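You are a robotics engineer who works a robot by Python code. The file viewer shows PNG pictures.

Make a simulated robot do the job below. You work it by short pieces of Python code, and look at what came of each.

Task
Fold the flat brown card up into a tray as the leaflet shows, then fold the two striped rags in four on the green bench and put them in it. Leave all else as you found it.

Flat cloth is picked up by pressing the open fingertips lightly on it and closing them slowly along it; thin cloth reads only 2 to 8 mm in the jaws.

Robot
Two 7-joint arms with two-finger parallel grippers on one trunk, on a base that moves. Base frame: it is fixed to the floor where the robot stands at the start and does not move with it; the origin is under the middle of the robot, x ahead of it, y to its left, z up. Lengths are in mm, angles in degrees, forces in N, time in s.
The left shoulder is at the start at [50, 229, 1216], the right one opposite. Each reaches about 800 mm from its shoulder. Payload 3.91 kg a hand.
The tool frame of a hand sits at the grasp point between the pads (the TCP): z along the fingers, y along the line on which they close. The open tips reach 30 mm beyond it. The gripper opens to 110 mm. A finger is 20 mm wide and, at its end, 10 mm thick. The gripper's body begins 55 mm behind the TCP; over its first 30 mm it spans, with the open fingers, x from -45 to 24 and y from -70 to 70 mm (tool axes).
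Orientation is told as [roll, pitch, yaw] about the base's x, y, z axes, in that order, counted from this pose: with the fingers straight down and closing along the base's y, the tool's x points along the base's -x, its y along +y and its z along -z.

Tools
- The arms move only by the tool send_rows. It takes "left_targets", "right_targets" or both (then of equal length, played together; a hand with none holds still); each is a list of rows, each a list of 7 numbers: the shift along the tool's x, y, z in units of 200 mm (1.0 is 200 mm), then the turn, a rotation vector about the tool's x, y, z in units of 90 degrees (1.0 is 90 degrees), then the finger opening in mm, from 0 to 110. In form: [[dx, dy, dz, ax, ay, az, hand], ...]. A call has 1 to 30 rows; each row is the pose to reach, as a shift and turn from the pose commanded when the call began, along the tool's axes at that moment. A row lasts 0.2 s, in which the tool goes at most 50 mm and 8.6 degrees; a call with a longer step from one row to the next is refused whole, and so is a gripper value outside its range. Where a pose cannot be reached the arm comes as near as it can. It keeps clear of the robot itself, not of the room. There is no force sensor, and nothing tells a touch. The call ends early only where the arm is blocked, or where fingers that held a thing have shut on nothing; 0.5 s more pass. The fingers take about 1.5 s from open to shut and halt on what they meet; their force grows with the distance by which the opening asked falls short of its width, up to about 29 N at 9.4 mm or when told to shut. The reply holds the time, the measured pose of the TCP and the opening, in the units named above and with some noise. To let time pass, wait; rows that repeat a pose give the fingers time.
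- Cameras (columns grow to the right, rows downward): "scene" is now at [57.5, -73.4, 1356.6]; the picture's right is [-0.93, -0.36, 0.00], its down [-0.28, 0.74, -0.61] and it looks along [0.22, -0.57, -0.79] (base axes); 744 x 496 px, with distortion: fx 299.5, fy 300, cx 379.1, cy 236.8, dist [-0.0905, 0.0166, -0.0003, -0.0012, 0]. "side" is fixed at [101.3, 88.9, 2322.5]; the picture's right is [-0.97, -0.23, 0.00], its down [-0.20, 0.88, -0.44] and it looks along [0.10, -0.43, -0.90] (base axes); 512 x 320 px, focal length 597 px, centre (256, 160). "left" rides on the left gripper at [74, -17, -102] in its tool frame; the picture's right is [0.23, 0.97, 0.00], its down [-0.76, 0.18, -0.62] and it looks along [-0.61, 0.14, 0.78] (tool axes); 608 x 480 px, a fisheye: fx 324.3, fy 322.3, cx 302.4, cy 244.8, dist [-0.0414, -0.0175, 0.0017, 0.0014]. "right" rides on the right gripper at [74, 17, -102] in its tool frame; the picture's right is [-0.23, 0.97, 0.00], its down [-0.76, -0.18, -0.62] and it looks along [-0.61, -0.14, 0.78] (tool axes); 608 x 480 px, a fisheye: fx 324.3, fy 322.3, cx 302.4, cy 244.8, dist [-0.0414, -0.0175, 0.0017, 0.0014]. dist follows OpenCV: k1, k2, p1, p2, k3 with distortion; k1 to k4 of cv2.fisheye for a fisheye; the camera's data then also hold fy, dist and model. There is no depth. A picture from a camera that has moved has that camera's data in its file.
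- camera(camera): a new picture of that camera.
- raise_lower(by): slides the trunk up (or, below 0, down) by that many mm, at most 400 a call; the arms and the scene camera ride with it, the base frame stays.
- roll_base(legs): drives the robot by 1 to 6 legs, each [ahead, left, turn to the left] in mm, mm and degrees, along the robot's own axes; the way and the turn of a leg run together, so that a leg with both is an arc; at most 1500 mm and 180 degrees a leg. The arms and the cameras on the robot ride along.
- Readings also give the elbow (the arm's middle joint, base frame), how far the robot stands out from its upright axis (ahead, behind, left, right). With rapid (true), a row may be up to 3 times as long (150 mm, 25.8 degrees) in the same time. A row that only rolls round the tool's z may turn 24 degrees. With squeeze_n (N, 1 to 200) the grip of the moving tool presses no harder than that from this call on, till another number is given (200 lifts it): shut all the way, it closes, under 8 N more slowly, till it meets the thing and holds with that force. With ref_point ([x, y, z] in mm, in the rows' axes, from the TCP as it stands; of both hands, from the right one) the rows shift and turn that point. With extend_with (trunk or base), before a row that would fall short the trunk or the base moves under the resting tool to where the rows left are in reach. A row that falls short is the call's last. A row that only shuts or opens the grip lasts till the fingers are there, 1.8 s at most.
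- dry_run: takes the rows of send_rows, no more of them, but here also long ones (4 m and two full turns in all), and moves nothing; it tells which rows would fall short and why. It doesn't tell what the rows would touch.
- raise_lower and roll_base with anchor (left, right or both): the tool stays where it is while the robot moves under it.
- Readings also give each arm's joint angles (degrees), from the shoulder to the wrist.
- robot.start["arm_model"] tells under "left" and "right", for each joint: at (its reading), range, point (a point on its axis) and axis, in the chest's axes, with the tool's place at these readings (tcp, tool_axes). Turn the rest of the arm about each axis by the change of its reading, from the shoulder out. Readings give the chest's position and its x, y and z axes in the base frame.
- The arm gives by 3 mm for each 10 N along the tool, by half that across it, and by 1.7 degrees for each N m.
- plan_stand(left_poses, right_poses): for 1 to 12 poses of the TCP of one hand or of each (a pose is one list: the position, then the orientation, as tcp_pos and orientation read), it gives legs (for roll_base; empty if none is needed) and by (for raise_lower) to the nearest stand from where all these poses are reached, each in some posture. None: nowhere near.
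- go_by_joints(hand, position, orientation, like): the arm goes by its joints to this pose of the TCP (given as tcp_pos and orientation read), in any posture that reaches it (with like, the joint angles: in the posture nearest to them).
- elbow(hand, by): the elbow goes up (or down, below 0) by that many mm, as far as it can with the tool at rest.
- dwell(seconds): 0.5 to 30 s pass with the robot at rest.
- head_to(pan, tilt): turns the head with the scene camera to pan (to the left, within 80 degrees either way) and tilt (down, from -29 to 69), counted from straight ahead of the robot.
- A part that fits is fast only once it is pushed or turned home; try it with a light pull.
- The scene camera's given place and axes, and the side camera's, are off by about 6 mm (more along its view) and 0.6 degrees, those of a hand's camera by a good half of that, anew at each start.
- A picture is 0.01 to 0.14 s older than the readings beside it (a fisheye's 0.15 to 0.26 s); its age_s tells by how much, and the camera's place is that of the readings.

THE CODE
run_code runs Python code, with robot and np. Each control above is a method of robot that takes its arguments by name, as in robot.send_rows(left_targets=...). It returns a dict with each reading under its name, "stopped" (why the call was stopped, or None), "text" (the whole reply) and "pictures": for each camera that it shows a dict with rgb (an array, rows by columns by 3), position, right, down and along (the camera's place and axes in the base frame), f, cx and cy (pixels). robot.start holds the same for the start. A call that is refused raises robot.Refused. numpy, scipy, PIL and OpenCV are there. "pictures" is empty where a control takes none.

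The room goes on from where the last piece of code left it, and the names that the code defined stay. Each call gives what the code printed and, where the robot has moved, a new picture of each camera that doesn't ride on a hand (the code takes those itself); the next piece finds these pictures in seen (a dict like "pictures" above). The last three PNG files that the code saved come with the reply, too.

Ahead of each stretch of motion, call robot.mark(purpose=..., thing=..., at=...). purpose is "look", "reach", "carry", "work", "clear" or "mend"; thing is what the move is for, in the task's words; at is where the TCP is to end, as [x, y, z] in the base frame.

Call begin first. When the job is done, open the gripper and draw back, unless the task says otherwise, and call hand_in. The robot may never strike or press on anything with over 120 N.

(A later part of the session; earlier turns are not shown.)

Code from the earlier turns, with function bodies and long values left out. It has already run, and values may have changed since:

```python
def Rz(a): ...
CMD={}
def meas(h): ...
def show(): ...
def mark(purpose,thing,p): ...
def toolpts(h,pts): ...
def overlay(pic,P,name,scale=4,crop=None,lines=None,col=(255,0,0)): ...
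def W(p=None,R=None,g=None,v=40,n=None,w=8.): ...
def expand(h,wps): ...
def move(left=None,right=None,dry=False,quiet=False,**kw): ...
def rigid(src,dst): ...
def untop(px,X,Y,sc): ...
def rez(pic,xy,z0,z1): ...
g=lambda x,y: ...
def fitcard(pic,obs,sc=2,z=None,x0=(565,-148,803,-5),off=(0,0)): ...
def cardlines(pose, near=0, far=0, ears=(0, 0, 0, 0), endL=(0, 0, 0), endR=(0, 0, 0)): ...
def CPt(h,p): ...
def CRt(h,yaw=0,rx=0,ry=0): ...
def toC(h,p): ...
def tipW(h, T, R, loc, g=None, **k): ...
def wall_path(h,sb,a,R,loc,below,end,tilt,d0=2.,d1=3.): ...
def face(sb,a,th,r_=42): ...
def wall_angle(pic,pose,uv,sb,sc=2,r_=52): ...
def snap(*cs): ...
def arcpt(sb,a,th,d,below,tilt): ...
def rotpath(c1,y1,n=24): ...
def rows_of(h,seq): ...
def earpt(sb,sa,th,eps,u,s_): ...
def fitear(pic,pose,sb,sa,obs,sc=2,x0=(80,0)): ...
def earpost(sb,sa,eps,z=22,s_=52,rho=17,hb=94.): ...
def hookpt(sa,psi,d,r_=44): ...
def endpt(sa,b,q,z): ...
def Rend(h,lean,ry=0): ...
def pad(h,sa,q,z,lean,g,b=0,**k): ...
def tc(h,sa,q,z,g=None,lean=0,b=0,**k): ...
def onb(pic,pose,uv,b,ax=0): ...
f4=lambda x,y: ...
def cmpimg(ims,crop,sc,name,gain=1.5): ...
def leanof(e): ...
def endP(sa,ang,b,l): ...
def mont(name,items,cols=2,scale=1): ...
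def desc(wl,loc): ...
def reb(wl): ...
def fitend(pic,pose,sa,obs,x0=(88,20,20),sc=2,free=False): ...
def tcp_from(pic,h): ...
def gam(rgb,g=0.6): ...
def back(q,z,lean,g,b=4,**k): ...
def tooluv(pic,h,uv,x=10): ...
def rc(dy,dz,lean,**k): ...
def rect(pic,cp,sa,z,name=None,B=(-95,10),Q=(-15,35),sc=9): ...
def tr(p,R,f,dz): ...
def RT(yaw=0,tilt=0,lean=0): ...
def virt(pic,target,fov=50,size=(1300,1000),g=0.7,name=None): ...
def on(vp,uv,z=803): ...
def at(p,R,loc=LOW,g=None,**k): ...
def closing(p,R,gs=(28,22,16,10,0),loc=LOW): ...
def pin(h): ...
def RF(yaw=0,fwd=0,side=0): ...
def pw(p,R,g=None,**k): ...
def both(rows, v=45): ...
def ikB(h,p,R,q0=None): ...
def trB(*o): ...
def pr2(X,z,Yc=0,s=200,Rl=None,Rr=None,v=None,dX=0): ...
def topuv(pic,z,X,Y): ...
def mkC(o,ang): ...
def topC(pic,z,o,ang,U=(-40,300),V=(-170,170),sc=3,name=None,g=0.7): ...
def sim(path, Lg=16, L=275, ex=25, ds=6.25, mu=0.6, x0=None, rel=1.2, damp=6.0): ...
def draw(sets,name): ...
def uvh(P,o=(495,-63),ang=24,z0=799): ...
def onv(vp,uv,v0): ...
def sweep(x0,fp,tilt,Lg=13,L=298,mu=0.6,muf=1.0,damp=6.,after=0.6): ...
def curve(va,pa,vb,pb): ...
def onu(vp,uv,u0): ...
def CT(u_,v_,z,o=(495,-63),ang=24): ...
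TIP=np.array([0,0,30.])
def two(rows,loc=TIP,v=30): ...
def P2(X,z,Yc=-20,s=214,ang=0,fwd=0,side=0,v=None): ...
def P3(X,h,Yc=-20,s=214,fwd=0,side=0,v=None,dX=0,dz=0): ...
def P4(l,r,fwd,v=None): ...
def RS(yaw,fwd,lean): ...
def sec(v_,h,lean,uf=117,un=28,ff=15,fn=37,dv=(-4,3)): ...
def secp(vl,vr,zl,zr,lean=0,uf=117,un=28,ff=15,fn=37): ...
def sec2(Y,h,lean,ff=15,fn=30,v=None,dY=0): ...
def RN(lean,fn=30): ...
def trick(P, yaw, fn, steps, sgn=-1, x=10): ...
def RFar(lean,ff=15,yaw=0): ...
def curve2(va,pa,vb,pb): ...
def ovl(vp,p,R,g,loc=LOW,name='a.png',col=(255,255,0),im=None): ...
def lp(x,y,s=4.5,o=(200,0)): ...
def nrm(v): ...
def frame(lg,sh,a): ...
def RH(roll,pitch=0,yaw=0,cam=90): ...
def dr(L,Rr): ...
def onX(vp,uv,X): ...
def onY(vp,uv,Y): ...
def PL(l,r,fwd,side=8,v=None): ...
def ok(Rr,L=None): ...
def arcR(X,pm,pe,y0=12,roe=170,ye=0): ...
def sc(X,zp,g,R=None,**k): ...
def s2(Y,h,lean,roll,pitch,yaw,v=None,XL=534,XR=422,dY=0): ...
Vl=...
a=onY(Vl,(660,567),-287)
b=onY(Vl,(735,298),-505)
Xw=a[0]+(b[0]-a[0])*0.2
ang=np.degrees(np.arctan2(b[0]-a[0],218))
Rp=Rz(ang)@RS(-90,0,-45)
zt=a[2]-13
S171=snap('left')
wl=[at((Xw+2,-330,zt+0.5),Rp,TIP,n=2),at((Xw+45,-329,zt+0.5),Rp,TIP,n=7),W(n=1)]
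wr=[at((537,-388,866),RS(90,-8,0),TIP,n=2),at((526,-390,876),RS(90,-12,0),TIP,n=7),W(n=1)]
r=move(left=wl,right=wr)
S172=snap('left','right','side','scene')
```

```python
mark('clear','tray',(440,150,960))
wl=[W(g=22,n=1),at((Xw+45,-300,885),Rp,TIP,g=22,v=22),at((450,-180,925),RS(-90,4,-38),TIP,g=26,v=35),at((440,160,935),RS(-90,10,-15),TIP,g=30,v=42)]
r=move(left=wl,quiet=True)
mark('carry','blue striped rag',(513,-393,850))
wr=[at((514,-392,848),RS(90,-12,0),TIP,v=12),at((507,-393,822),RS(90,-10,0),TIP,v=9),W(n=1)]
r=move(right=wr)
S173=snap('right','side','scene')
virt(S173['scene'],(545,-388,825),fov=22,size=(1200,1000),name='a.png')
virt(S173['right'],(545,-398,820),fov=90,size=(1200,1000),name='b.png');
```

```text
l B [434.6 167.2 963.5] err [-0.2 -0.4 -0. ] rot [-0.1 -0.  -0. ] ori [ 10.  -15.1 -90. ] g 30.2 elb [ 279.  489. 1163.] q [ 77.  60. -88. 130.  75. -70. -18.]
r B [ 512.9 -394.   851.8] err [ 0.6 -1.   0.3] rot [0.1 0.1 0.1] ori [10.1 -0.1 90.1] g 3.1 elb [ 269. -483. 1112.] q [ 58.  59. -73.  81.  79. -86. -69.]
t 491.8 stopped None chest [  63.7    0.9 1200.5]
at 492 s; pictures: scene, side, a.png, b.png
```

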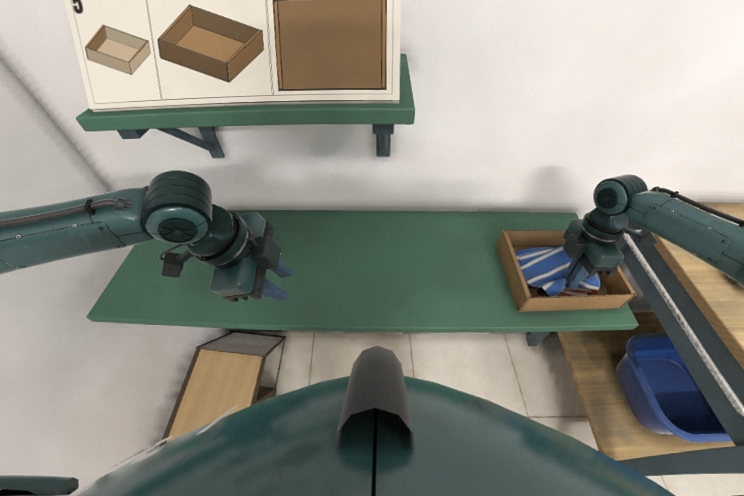

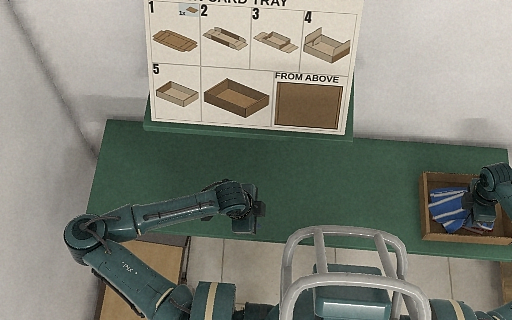

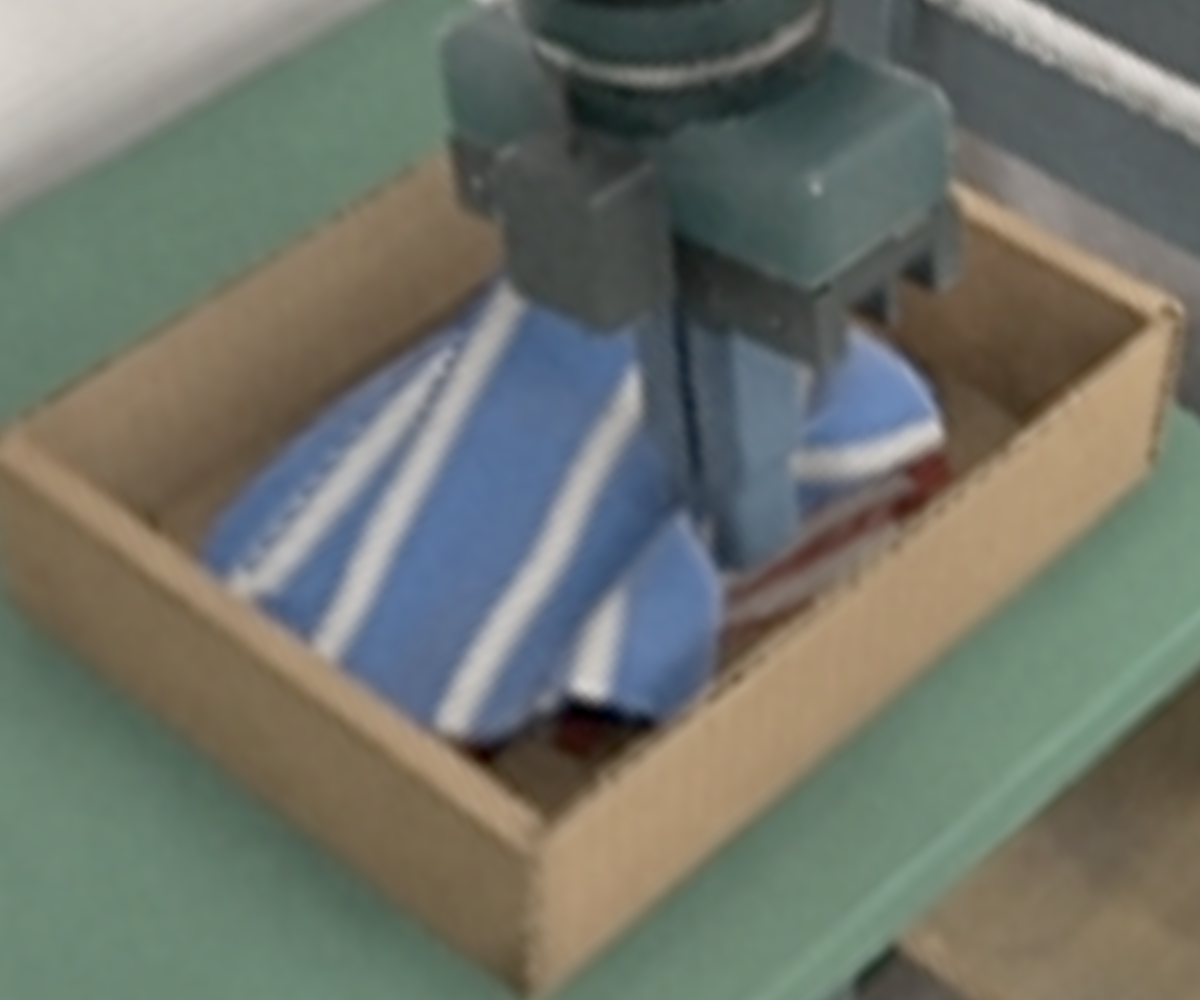

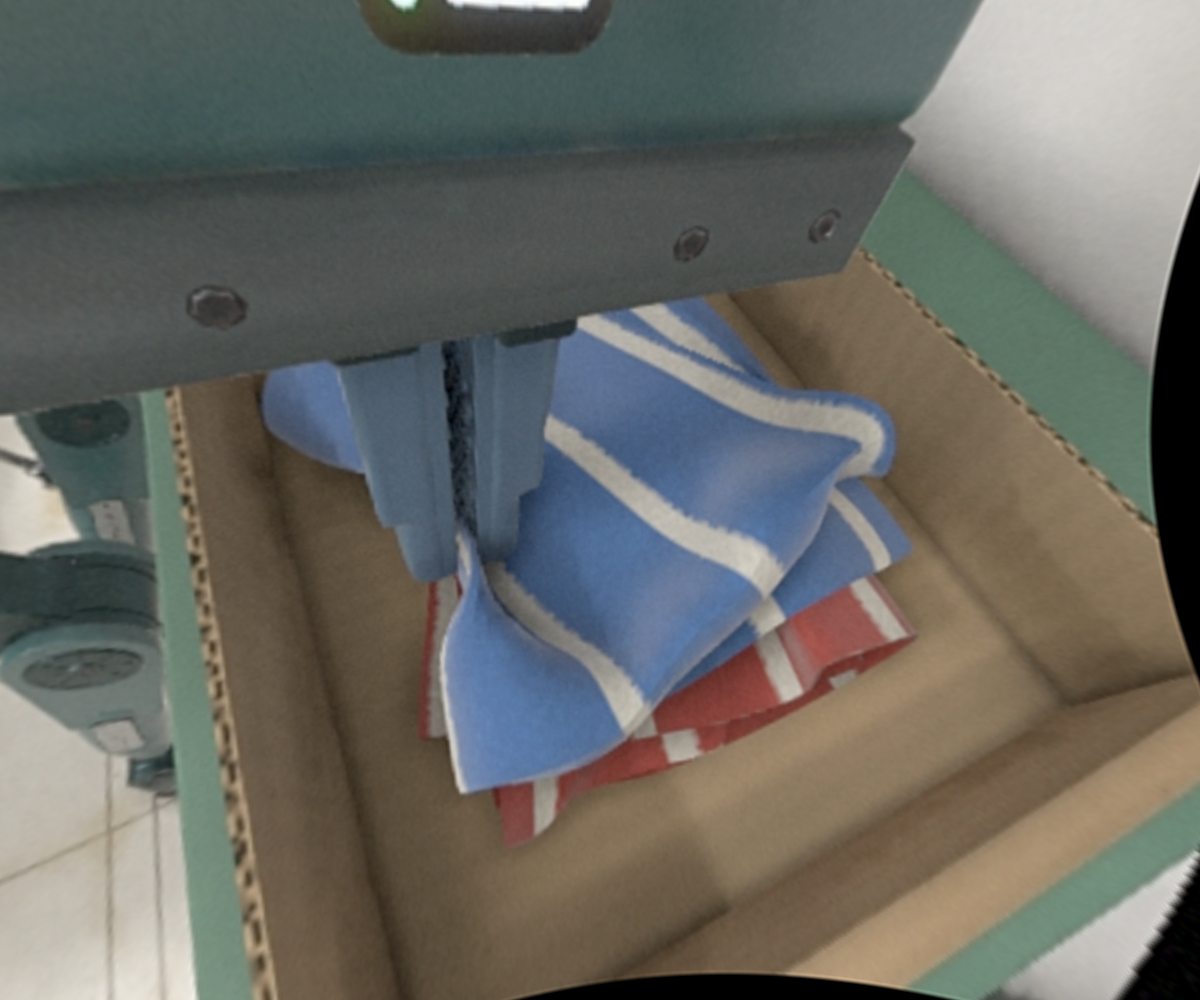

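```python
Ro=RS(90,-10,0)
r=move(right=[at((508,-393,810),Ro,TIP,v=5),W(n=1)])
p,R=meas('right'); ez=(p-CMD['right'][0])[2]; print(ez)
zc=810+max(ez,0)-1.0 if ez>0.8 else 808.5
r=move(right=[at((508+dx,-393,zc+dz),Ro,TIP,g=g_,n=1) for dx,dz,g_ in ((1.5,0.3,9),(3.5,0.8,15),(5.5,1.3,21),(7.5,1.8,27),(9,2.2,33))]+[W(n=1)])
S174=snap('right','scene')
virt(S174['scene'],(545,-388,825),fov=22,size=(1200,1000),name='a.png')
virt(S174['right'],(545,-398,820),fov=90,size=(1200,1000),name='b.png');
```

```text
l B [434.3 167.3 963.7] err [-0.5 -0.4  0.2] rot [-0.1 -0.  -0. ] ori [ 10.  -15.1 -90. ] g 30.2 elb [ 279.  489. 1163.] q [ 77.  60. -88. 130.  75. -70. -18.]
r B [ 513.4 -393.9  840.7] err [ 0.2 -0.9  1.2] rot [-0.   0.2  0.1] ori [10.2  0.  90.1] g 3.1 elb [ 270. -480. 1107.] q [ 57.  58. -73.  80.  79. -85. -70.]
t 492.7 stopped None chest [  63.3    1.1 1200.6]
1.1557674096337678
l B [434.3 167.3 963.7] err [-0.5 -0.4  0.2] rot [-0.1 -0.  -0. ] ori [ 10.  -15.1 -90. ] g 30.2 elb [ 279.  489. 1163.] q [ 77.  60. -88. 130.  75. -70. -18.]
r B [ 522.1 -393.9  842.7] err [-0.2 -0.9  0.8] rot [0.  0.3 0. ] ori [10.3  0.  90. ] g 32.8 elb [ 277. -475. 1106.] q [ 58.  57. -73.  77.  79. -86. -70.]
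t 494.2 stopped None chest [  63.3    1.1 1200.5]
at 494 s; pictures: scene, side, a.png, b.png
```

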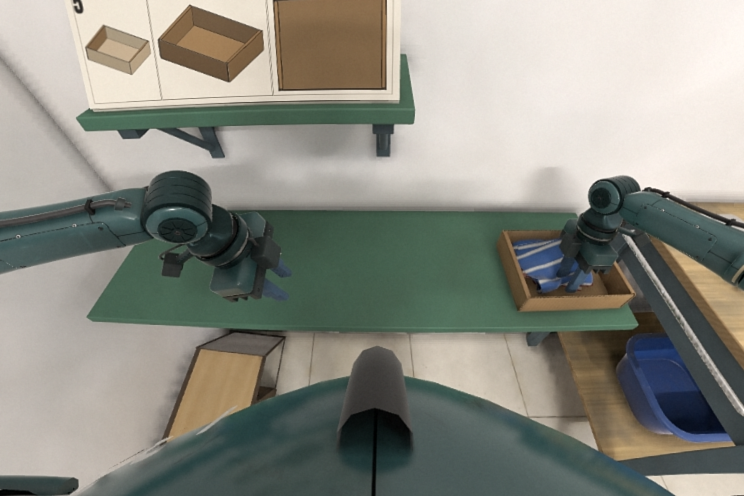

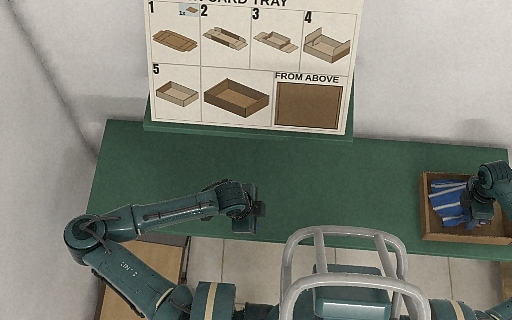

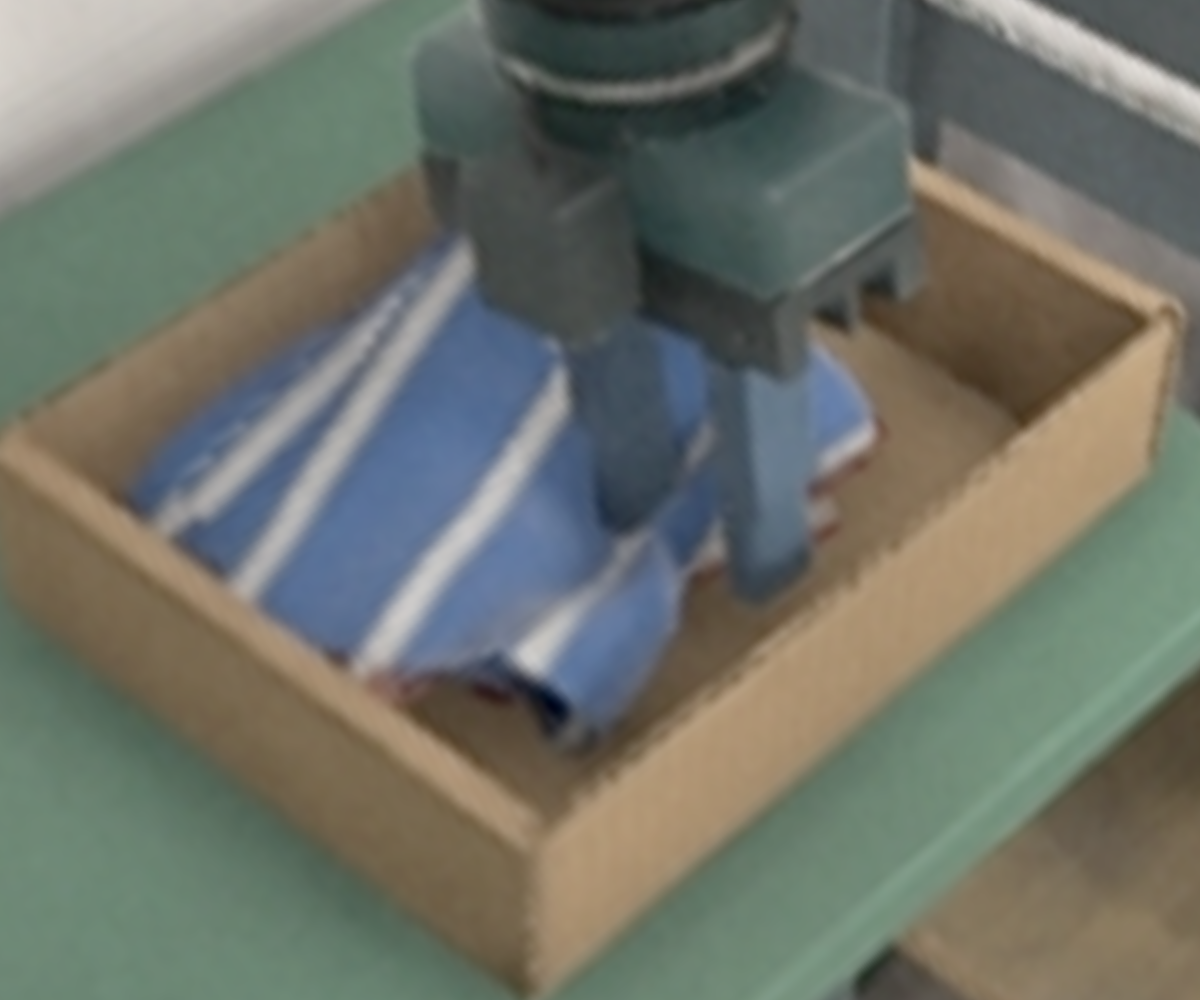

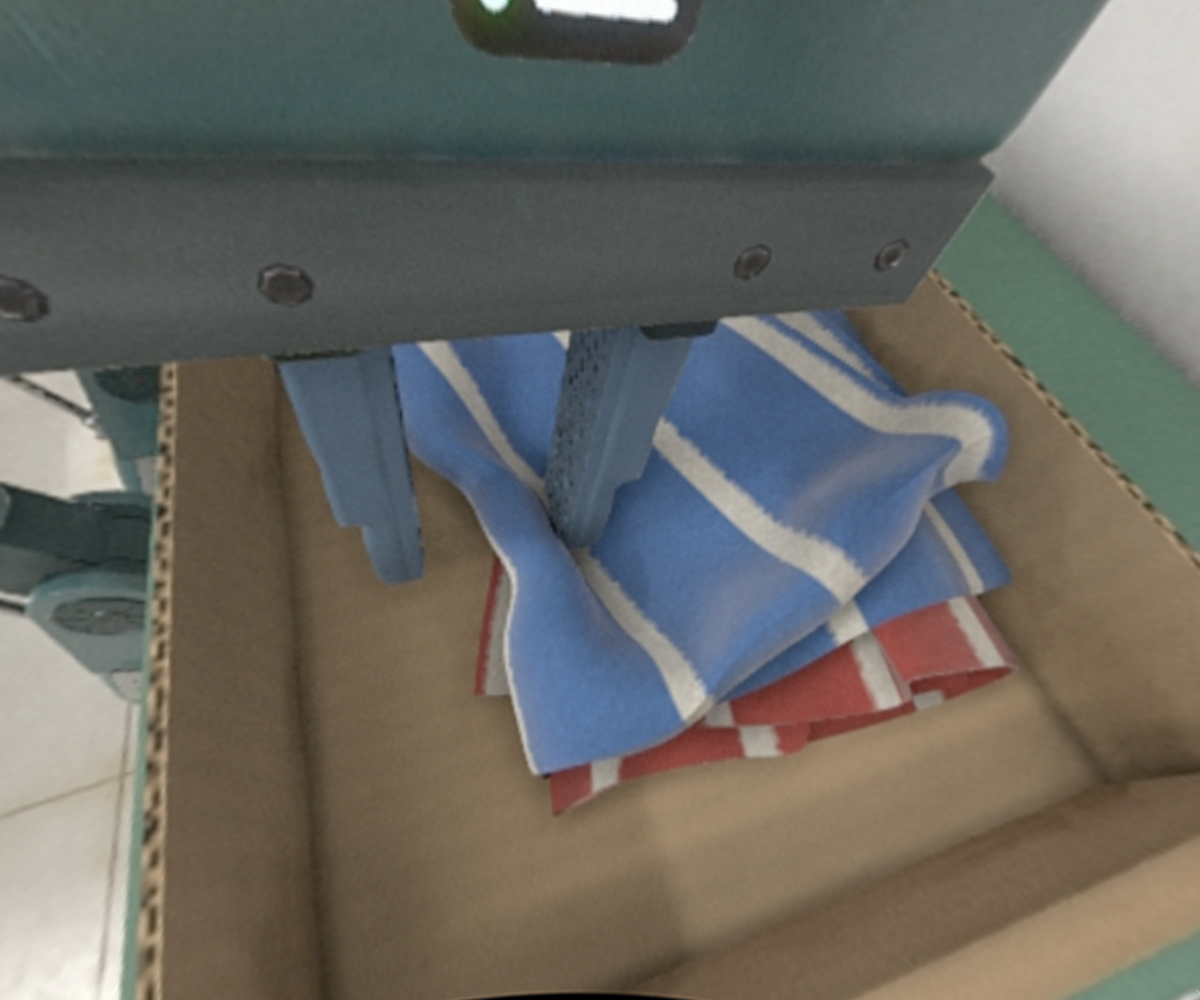

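```python
mark('clear','blue striped rag',(530,-345,955))
r=move(right=[at((517,-393,850),Ro,TIP,v=14),at((528,-370,895),RS(90,-3,0),TIP,v=22),at((535,-345,925),RS(90,0,0),TIP,v=22),W(n=1)])
S175=snap('right','scene','side')
virt(S175['scene'],(555,-388,825),fov=22,size=(1200,1000),name='a.png')
topC(S175['right'],820,(0,0),0,U=(450,660),V=(-510,-270),sc=4.8,name='b.png')
topC(S175['side'],820,(0,0),0,U=(450,670),V=(-520,-270),sc=4.4,name='c.png');
```

```text
l B [434.8 167.2 962.9] err [ 0.  -0.5 -0.6] rot [-0.1 -0.  -0. ] ori [ 10.  -15.1 -90. ] g 30.2 elb [ 279.  489. 1163.] q [ 77.  60. -88. 130.  74. -69. -18.]
r B [ 535.5 -345.2  955.5] err [ 0.5 -0.2  0.5] rot [-0.3  0.1 -0.1] ori [ 0.1  0.3 89.9] g 33.0 elb [ 272. -489. 1141.] q [ 66.  61. -69.  95.  79. -92. -57.]
t 496.2 stopped None chest [  63.7    1.  1201.6]
at 496 s; pictures: scene, side, a.png, b.png, c.png
```

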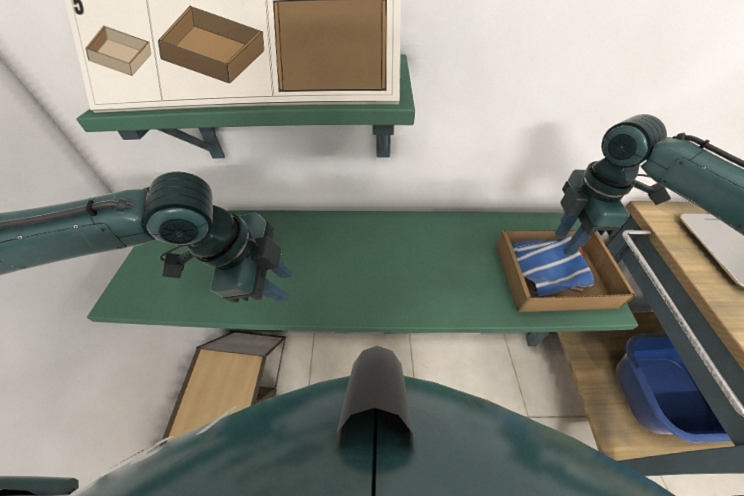

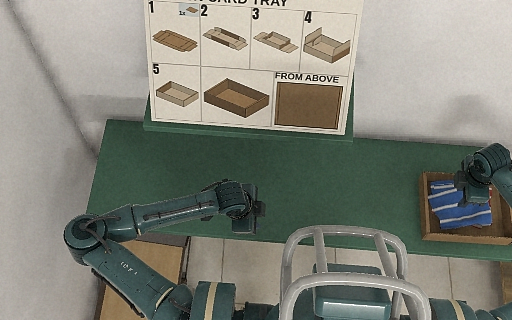

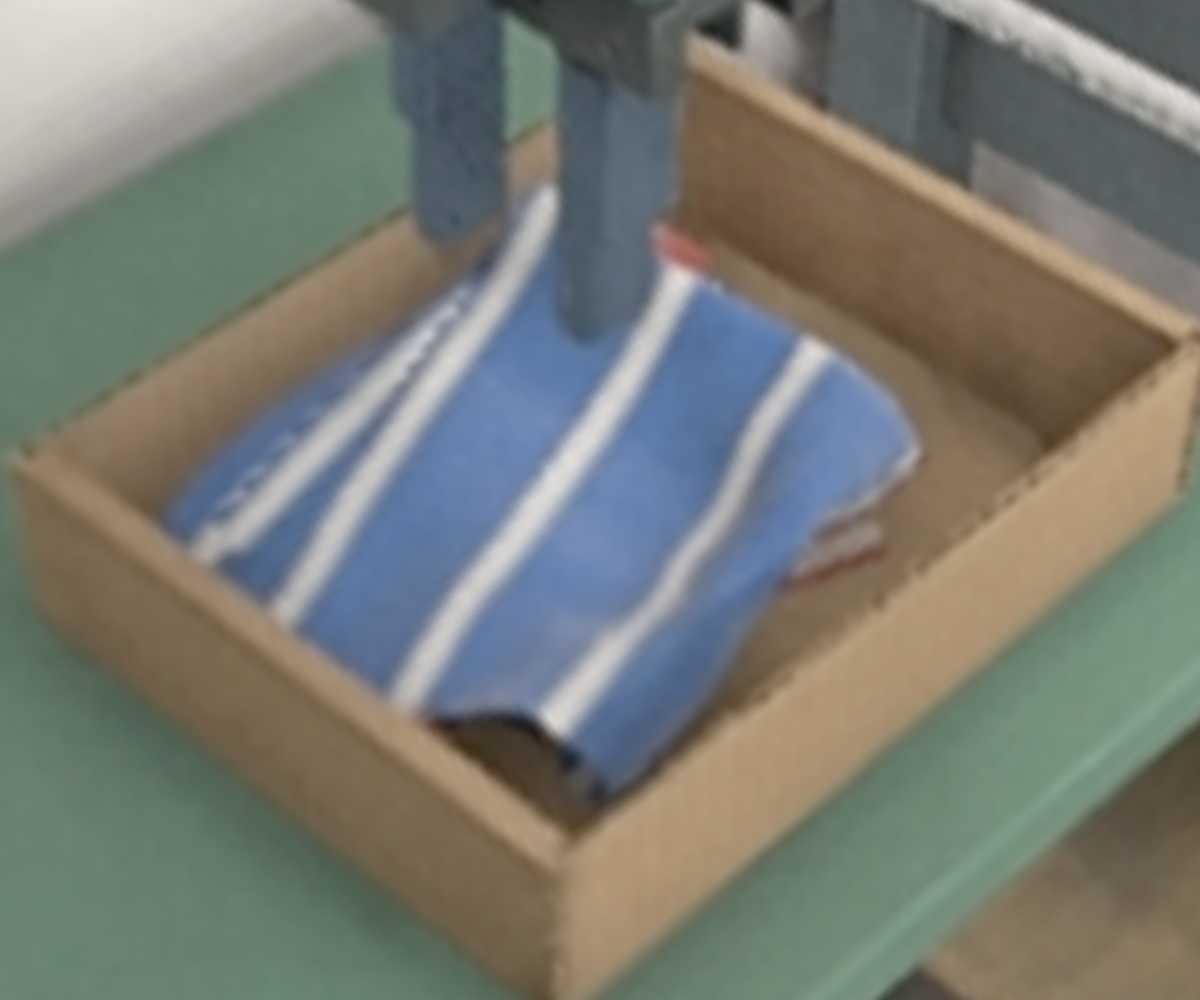

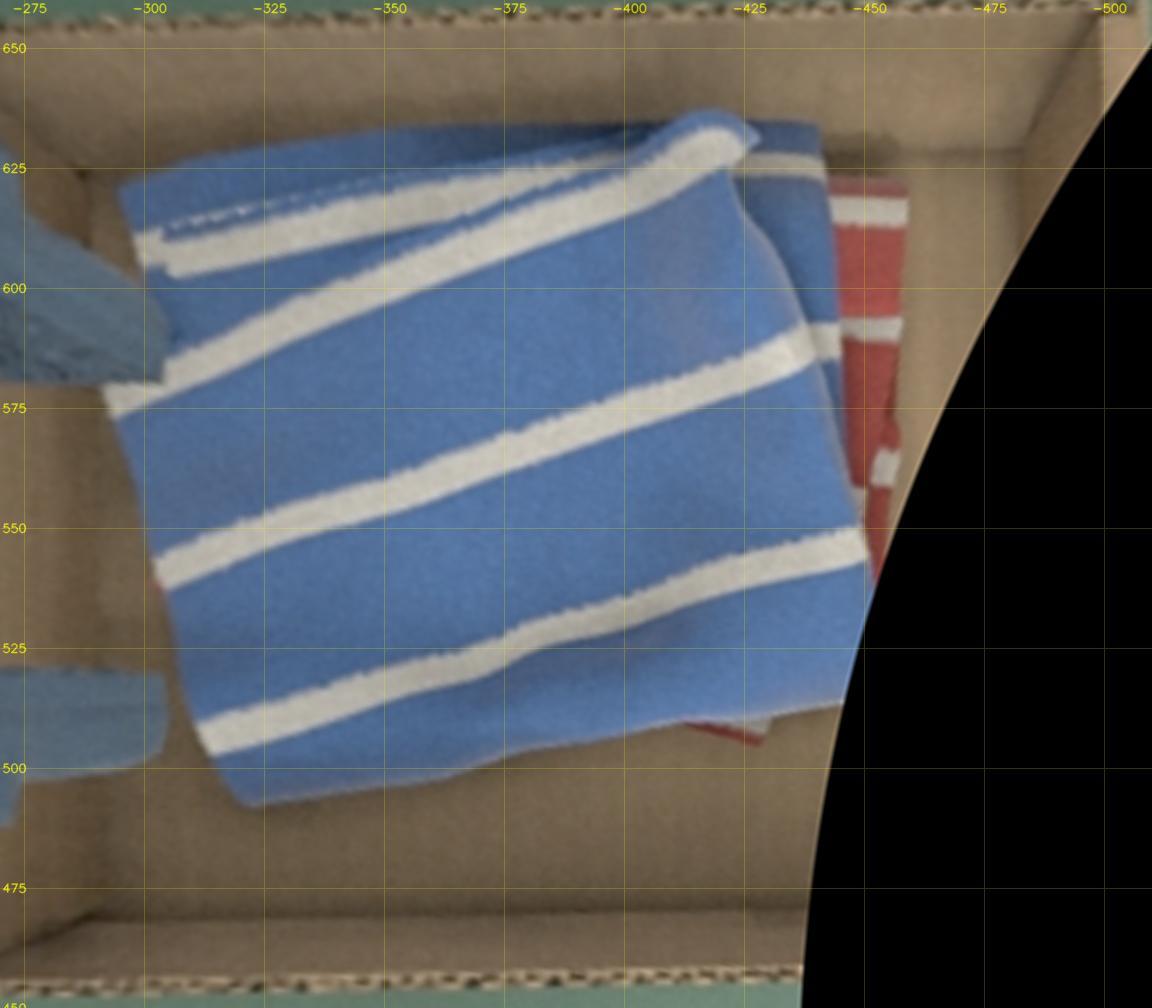

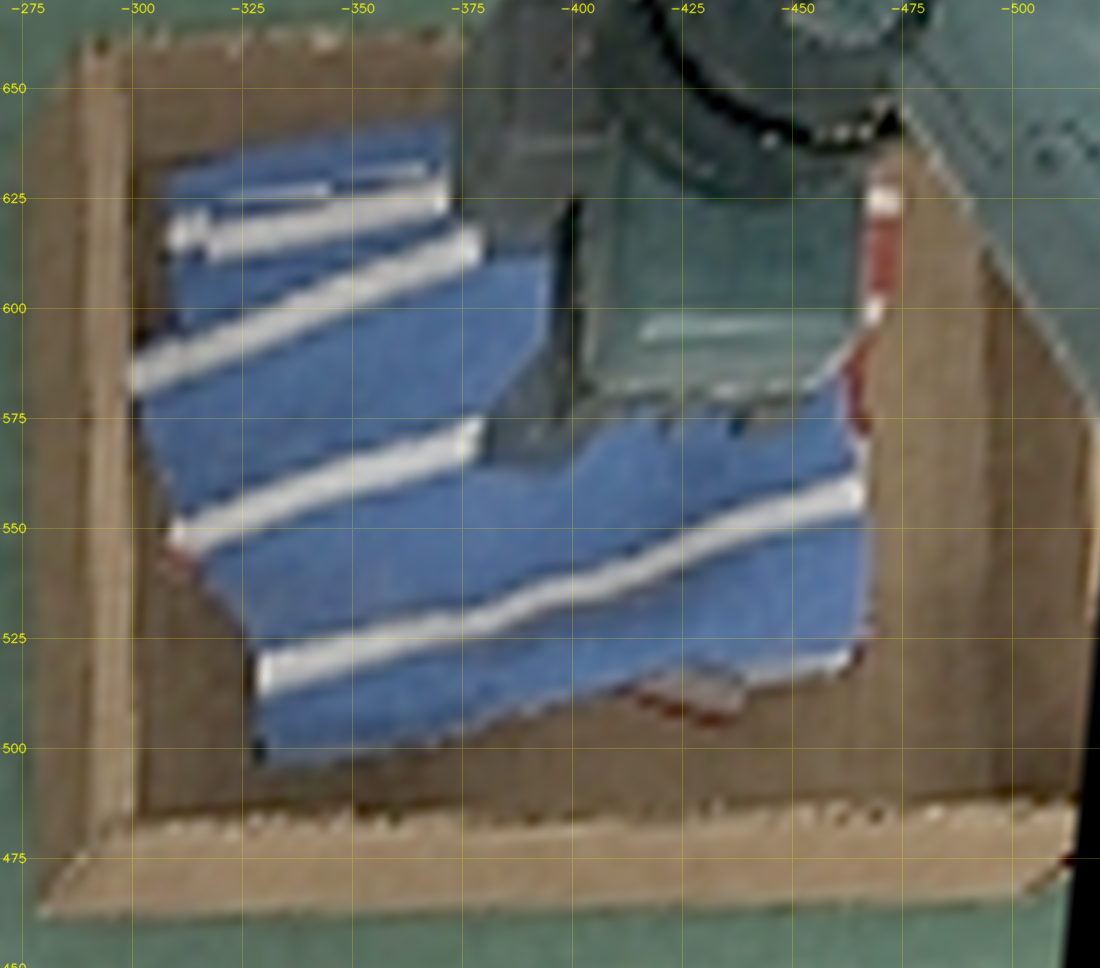

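```python
Ro=RS(90,0,0)
mark('mend','blue striped rag',(591,-322,846))
wr=[at((562,-322,860),Ro,TIP,g=0,v=24),at((566,-320,830),Ro,TIP,g=0,v=14),at((566,-320,816),Ro,TIP,g=0,v=7),W(n=1)]
r=move(right=wr)
S176=snap('right')
r=move(right=[at((590,-322,816),Ro,TIP,g=0,v=5),W(n=1)])
S177=snap('right','scene')
mont('a.png',[virt(S['right'],(580,-340,820),fov=80,size=(900,900))['rgb'] for S in (S176,S177)],2)
virt(S177['scene'],(555,-388,825),fov=22,size=(1200,1000),name='b.png');
```

```text
l B [434.8 167.2 963. ] err [ 0.  -0.5 -0.5] rot [-0.1 -0.  -0. ] ori [ 10.  -15.1 -90. ] g 30.2 elb [ 279.  489. 1163.] q [ 77.  60. -88. 130.  75. -69. -18.]
r B [ 566.5 -320.6  845.3] err [ 0.5 -0.6 -0.7] rot [-0.3  0.1 -0. ] ori [ 0.1  0.3 90. ] g 0.0 elb [ 304. -452. 1097.] q [ 60.  50. -74.  81.  72. -80. -60.]
t 498.4 stopped None chest [  63.8    1.  1201.2]
l B [434.8 167.2 963. ] err [ 0.  -0.5 -0.5] rot [-0.1 -0.  -0. ] ori [ 10.  -15.1 -90. ] g 30.2 elb [ 279.  489. 1163.] q [ 77.  60. -88. 130.  75. -69. -18.]
r B [ 590.1 -322.6  845.8] err [ 0.1 -0.6 -0.2] rot [-0.3  0.1 -0. ] ori [ 0.1  0.3 90. ] g 0.0 elb [ 319. -437. 1095.] q [ 61.  46. -74.  74.  72. -80. -63.]
t 499.9 stopped None chest [  63.7    1.  1201.2]
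at 500 s; pictures: scene, side, a.png, b.png
```

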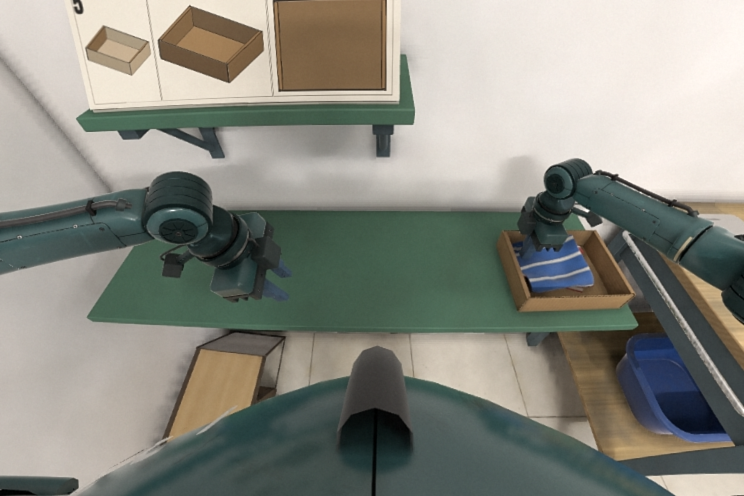

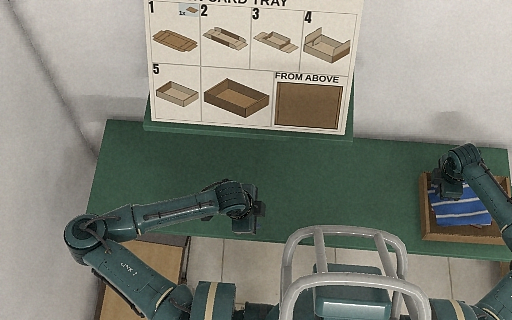

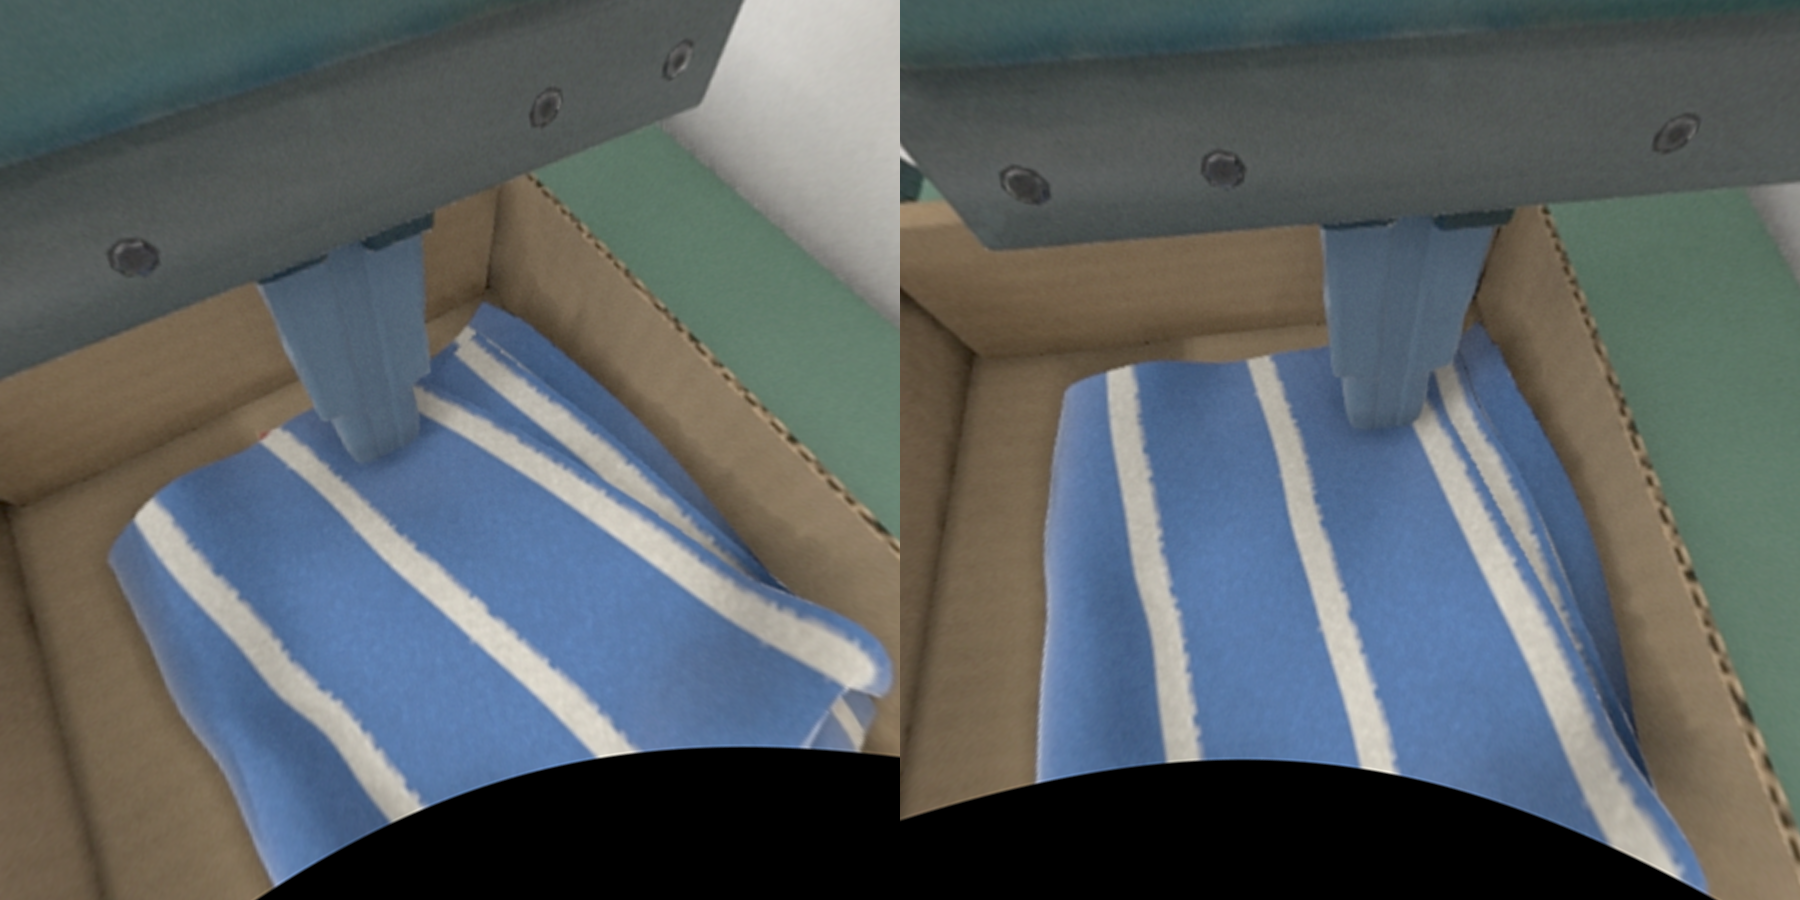

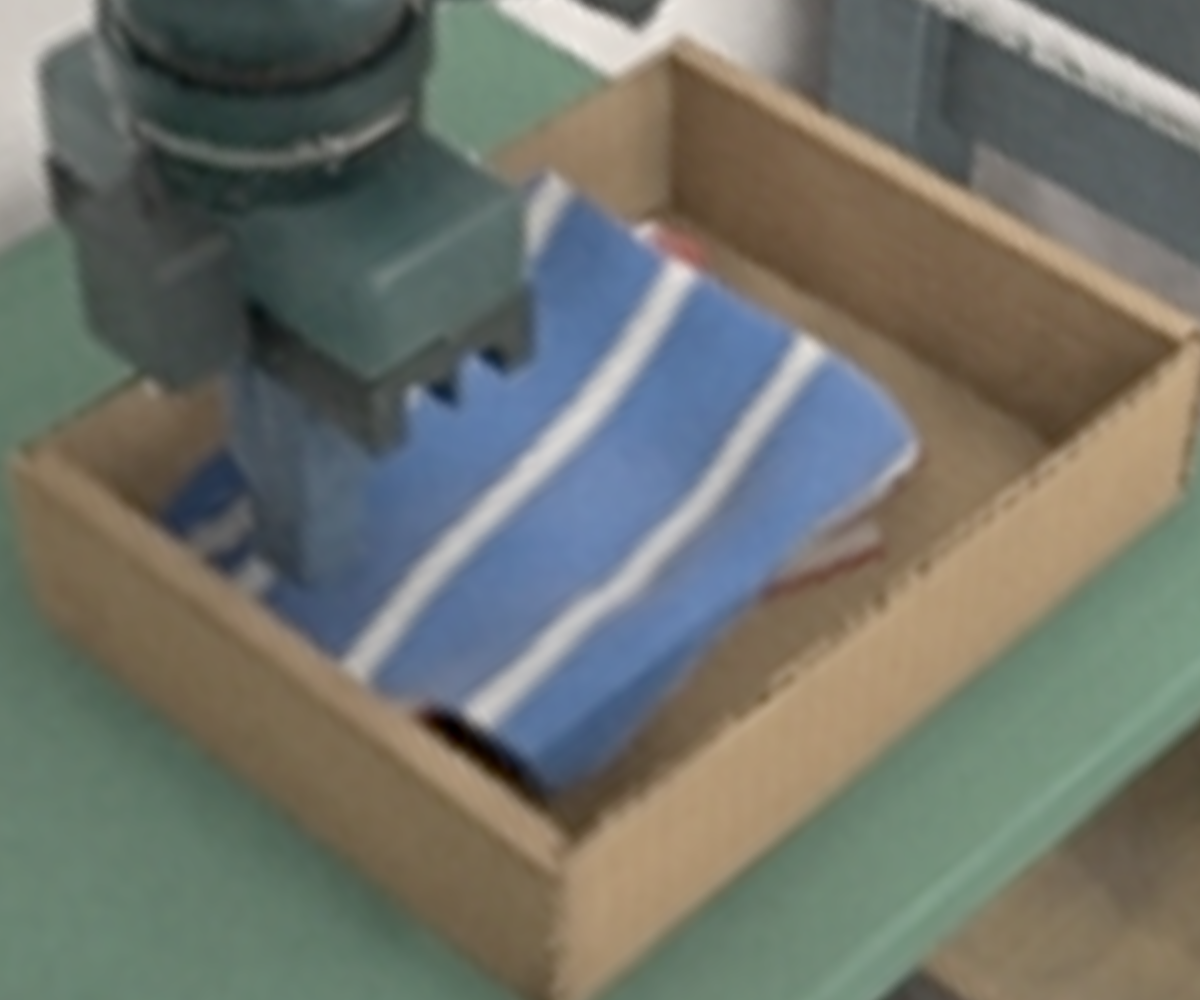

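```python
r=move(right=[at((598,-323,816),Ro,TIP,g=0,v=4),at((598,-323,835),Ro,TIP,g=0,v=10)],quiet=True)
mark('clear','blue striped rag',(545,-330,960))
r=move(right=[at((585,-325,880),Ro,TIP,g=0,v=24),at((545,-330,930),Ro,TIP,g=36,v=24),W(n=1)])
S178=snap('right','scene','side')
virt(S178['scene'],(555,-388,825),fov=22,size=(1200,1000),name='a.png')
topC(S178['right'],822,(0,0),0,U=(450,660),V=(-510,-270),sc=4.8,name='b.png')
topC(S178['side'],820,(0,0),0,U=(450,670),V=(-520,-270),sc=4.4,name='c.png');
```

```text
l B [434.9 167.2 962.9] err [ 0.1 -0.5 -0.6] rot [-0.1 -0.  -0. ] ori [ 10.  -15.1 -90. ] g 30.2 elb [ 279.  489. 1163.] q [ 77.  60. -88. 130.  74. -69. -18.]
r B [ 545.1 -330.8  959.6] err [ 0.1 -0.8 -0.4] rot [ 0.1 -0.1 -0.1] ori [-0.1 -0.1 89.9] g 35.9 elb [ 284. -482. 1141.] q [ 68.  58. -69.  94.  79. -92. -56.]
t 502.8 stopped None chest [  63.9    0.9 1201.4]
at 503 s; pictures: scene, side, a.png, b.png, c.png
```

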